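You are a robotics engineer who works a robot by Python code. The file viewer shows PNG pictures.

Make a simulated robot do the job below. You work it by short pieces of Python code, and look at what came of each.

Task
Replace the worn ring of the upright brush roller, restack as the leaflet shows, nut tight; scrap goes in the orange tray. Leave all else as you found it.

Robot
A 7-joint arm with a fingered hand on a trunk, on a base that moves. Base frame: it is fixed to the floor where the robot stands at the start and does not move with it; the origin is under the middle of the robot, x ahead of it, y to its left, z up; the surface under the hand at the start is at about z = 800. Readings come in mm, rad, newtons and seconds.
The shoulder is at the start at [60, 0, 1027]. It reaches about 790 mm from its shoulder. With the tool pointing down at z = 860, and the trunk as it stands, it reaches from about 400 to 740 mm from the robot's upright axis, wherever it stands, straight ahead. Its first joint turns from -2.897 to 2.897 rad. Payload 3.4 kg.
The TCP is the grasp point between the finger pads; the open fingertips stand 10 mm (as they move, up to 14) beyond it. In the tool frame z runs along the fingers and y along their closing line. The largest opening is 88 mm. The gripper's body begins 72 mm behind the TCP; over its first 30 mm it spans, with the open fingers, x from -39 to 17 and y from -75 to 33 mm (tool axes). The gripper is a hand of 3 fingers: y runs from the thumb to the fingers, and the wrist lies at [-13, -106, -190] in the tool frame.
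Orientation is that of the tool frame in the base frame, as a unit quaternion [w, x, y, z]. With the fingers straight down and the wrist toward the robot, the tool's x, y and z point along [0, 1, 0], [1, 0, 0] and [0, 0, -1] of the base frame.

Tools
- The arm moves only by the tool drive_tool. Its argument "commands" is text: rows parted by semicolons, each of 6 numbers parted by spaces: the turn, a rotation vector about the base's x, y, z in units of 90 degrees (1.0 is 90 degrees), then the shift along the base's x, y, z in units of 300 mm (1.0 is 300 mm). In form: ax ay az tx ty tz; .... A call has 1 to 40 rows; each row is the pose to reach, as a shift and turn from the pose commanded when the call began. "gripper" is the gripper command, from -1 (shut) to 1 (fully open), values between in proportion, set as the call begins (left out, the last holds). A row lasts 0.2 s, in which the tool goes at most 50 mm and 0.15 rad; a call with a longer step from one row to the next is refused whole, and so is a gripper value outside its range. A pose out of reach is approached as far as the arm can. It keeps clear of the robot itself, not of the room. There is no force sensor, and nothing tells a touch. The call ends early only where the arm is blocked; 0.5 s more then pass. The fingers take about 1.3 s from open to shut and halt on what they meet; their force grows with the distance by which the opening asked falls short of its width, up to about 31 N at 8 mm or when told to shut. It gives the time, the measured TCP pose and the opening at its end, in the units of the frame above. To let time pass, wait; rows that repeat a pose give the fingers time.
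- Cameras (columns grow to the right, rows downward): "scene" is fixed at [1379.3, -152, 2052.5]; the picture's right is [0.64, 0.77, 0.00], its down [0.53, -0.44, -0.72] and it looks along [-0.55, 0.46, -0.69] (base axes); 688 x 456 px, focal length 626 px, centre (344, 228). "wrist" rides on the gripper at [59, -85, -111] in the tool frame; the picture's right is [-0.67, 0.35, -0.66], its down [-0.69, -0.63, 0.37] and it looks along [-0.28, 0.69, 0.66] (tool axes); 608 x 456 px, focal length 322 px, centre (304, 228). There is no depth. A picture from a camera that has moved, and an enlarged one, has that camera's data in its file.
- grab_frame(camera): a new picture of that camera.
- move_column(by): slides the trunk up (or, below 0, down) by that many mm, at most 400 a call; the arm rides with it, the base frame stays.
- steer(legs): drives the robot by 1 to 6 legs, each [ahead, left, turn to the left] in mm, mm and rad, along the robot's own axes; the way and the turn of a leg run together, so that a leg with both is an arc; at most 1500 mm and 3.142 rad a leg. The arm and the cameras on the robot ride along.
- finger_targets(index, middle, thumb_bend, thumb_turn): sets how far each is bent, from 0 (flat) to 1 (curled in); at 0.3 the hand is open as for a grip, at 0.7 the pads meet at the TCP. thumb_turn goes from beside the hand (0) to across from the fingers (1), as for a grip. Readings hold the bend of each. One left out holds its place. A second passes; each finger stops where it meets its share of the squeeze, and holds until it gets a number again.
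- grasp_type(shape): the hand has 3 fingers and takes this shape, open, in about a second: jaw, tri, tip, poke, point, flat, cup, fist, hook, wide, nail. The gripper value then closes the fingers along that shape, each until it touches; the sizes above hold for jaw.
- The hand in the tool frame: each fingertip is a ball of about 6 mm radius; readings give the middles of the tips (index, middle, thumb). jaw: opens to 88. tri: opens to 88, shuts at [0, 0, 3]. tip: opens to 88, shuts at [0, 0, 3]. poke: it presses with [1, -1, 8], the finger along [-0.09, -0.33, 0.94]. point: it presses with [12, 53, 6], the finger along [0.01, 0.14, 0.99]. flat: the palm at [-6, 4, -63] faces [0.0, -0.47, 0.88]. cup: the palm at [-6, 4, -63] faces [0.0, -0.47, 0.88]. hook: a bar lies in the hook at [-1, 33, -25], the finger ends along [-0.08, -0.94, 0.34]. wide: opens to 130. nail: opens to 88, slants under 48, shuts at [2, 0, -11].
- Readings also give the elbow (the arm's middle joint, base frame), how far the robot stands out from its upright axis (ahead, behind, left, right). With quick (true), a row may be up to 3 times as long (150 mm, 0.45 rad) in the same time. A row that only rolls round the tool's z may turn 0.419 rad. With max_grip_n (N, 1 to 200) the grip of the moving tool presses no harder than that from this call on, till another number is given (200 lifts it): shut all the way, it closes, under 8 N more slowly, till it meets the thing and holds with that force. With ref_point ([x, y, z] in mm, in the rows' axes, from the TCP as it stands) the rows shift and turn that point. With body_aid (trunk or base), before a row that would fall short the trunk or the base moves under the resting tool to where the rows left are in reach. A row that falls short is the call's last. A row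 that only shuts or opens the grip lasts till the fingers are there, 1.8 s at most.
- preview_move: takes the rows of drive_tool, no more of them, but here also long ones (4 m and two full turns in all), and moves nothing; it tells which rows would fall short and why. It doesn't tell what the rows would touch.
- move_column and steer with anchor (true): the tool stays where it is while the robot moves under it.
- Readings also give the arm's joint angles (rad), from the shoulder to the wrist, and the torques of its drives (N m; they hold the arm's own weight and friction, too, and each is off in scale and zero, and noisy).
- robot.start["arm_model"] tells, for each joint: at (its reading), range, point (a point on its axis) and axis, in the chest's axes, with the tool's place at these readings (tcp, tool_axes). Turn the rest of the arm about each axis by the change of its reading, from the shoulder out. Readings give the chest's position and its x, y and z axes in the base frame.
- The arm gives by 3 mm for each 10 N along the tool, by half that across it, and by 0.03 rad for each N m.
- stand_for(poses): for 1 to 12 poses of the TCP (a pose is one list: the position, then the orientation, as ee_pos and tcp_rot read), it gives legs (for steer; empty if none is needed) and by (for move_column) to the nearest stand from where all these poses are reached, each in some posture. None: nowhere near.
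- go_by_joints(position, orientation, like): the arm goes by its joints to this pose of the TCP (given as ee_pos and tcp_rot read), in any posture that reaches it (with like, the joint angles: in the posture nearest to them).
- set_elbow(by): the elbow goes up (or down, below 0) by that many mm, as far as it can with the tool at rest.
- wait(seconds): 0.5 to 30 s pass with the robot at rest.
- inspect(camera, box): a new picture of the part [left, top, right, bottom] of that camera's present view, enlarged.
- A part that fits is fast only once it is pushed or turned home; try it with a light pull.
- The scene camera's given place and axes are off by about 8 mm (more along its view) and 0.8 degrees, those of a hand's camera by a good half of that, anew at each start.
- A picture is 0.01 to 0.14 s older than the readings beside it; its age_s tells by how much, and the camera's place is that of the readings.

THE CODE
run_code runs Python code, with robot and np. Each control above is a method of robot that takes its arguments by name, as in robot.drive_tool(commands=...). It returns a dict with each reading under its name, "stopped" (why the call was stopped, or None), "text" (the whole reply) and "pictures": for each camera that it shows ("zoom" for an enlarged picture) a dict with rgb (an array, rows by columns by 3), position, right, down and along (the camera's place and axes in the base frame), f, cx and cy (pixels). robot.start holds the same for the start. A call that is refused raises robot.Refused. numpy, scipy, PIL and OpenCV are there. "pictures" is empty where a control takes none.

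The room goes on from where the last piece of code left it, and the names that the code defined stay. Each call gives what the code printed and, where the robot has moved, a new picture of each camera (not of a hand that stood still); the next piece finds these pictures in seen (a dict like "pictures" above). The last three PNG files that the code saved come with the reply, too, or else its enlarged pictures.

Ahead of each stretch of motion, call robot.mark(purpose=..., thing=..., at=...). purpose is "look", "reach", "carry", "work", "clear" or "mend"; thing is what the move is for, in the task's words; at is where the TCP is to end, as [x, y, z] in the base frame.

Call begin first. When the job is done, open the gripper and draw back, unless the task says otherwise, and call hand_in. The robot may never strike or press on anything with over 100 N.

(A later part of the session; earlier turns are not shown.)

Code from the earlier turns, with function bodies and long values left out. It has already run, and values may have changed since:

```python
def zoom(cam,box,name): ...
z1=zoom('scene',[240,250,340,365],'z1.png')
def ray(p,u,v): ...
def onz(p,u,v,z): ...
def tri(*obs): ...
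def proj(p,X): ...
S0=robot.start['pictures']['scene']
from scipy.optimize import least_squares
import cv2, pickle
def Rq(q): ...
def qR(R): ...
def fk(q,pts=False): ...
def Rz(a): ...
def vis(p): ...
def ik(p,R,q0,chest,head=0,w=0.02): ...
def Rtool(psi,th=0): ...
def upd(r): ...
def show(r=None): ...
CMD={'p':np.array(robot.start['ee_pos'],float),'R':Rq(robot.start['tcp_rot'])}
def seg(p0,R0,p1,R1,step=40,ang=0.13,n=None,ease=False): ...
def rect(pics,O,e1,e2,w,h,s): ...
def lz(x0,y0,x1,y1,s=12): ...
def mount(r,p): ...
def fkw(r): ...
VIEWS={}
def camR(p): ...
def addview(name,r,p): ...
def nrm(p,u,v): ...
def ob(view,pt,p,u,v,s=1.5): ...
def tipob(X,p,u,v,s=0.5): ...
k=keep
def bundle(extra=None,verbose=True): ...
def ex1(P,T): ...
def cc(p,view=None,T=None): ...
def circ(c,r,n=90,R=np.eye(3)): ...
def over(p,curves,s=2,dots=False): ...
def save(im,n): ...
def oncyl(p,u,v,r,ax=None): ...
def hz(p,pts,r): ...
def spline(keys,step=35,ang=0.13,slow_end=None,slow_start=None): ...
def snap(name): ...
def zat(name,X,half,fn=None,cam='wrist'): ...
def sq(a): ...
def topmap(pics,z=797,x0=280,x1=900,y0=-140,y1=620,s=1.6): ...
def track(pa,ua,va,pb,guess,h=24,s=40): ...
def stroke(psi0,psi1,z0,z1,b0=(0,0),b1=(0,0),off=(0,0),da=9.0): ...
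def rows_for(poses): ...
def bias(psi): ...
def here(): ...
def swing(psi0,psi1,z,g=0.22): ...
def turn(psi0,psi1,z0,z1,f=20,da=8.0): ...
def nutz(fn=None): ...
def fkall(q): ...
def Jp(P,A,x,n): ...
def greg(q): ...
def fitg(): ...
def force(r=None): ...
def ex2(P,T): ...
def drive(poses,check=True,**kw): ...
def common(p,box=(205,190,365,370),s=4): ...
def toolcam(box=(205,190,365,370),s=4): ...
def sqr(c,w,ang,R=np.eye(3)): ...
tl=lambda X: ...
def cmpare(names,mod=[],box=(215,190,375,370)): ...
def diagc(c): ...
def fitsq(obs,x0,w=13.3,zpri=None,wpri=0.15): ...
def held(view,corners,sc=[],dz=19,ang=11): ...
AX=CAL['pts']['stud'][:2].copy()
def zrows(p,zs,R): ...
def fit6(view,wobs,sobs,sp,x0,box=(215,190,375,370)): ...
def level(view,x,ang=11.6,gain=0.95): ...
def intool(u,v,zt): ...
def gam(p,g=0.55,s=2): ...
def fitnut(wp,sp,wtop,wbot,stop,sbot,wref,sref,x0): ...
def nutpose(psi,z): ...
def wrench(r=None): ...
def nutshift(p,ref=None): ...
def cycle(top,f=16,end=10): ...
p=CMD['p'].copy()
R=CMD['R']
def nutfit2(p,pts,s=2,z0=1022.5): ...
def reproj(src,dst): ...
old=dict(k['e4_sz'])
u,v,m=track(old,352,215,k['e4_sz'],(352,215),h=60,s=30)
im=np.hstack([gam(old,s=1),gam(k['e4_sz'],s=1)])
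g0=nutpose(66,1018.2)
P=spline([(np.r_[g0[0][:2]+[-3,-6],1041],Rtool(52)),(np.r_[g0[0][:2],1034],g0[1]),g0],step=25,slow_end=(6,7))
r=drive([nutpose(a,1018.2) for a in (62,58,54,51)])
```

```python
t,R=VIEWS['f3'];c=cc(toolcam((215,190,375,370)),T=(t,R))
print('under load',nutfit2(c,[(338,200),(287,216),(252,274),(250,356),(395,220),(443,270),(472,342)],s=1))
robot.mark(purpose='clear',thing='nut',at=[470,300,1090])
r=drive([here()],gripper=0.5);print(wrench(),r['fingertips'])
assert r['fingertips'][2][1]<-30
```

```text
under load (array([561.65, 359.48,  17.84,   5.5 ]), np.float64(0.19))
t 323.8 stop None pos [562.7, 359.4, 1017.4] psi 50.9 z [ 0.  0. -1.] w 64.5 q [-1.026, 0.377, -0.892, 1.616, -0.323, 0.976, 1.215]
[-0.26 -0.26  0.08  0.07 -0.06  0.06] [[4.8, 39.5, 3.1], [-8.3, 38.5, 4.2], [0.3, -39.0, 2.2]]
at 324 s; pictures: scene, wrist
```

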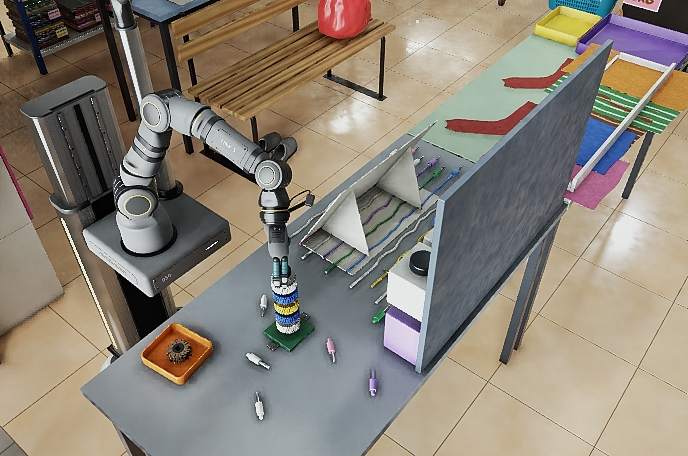

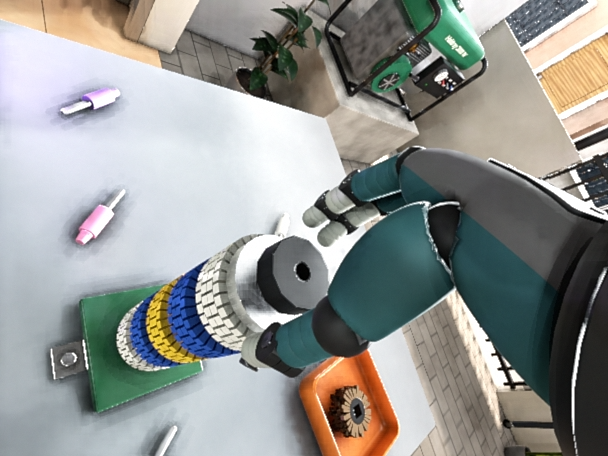

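```python
p=CMD['p'].copy()
robot.mark(purpose='clear',thing='brush roller',at=[410,290,1060])
P=spline([(p+[0,0,36],CMD['R']),([510,340,1070],Rtool(68)),([410,290,1060],Rtool(92))],step=40,slow_start=(8,12))
r=drive(P,gripper=1,max_grip_n=200)
snap('g1');k['g1_w']=zat('g1',[*AX,935],125,'z1.png')
fin=zoom('scene',[240,250,340,365],'zz.png')
save(np.hstack([z1['rgb'],fin['rgb']]),'z2.png')
S1=robot.grab_frame(camera='scene')['pictures']['scene']
save(cv2.resize(np.hstack([S0['rgb'][110:,110:470],S1['rgb'][110:,110:470]]),None,fx=2,fy=2,interpolation=cv2.INTER_CUBIC),'z3.png')
import os;os.remove('zz.png')
```

```text
t 326.5 stop None pos [407.5, 293.1, 1061.6] psi 91.9 z [-0.004  0.004 -1.   ] w 81.9 q [-1.094, -0.808, -0.635, 2.295, -0.923, 1.105, 0.892]
view g1 meas-cmd [-1.7  3.5  0.9] [4.6 5.2 0.2] tips [[4.4, 49.1, 2.3], [-9.2, 48.7, 3.9], [-0.4, -50.5, 0.9]]
at 327 s; pictures: scene, wrist, z1.png, z2.png, z3.png
```

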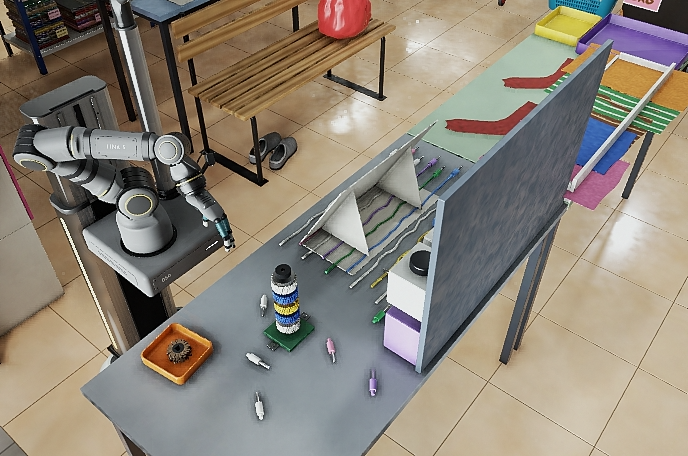

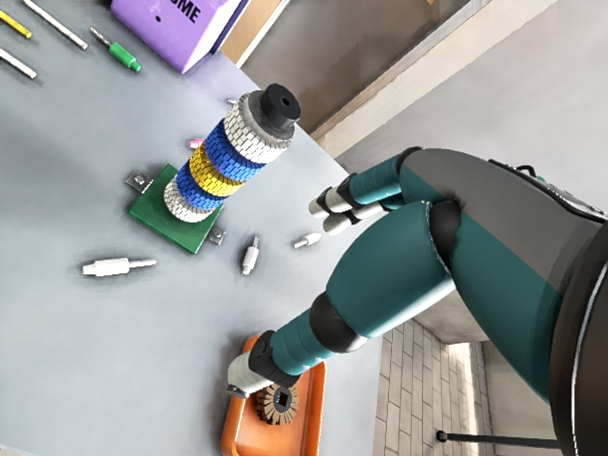

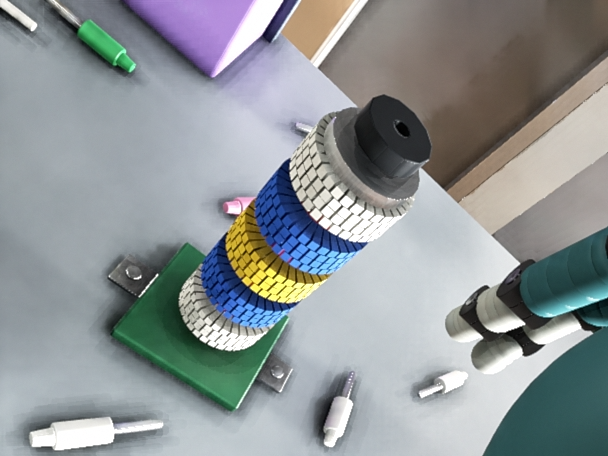

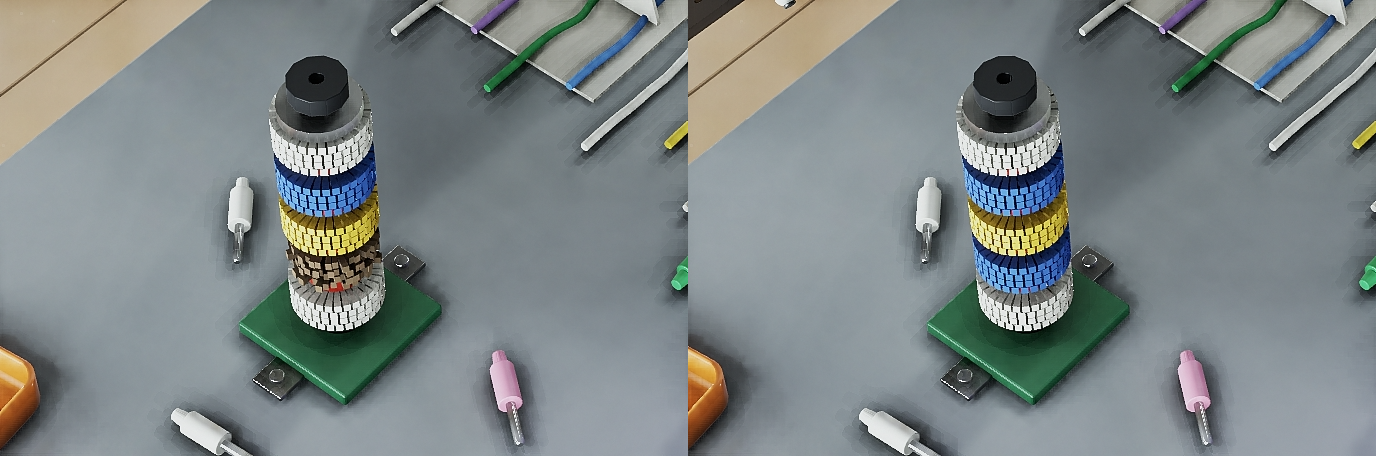

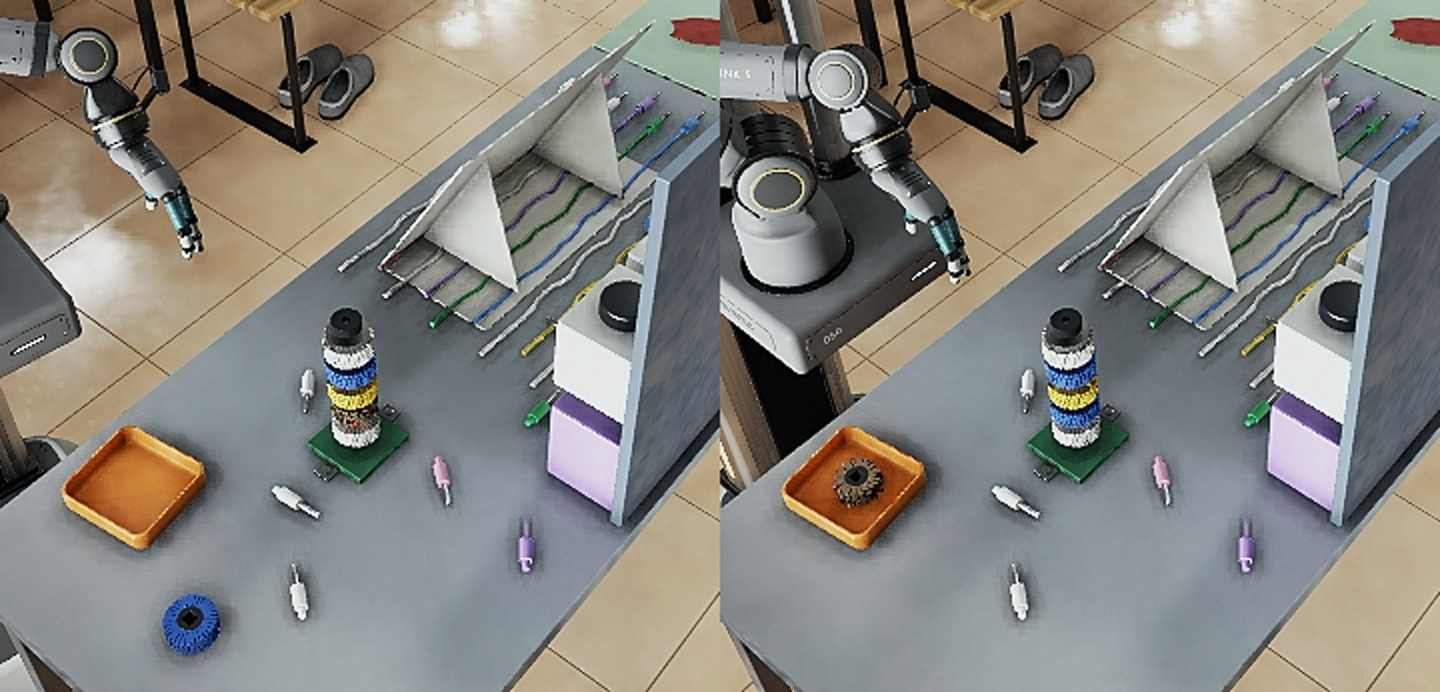

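Request:
hand_in()

```text
Handed in.
```

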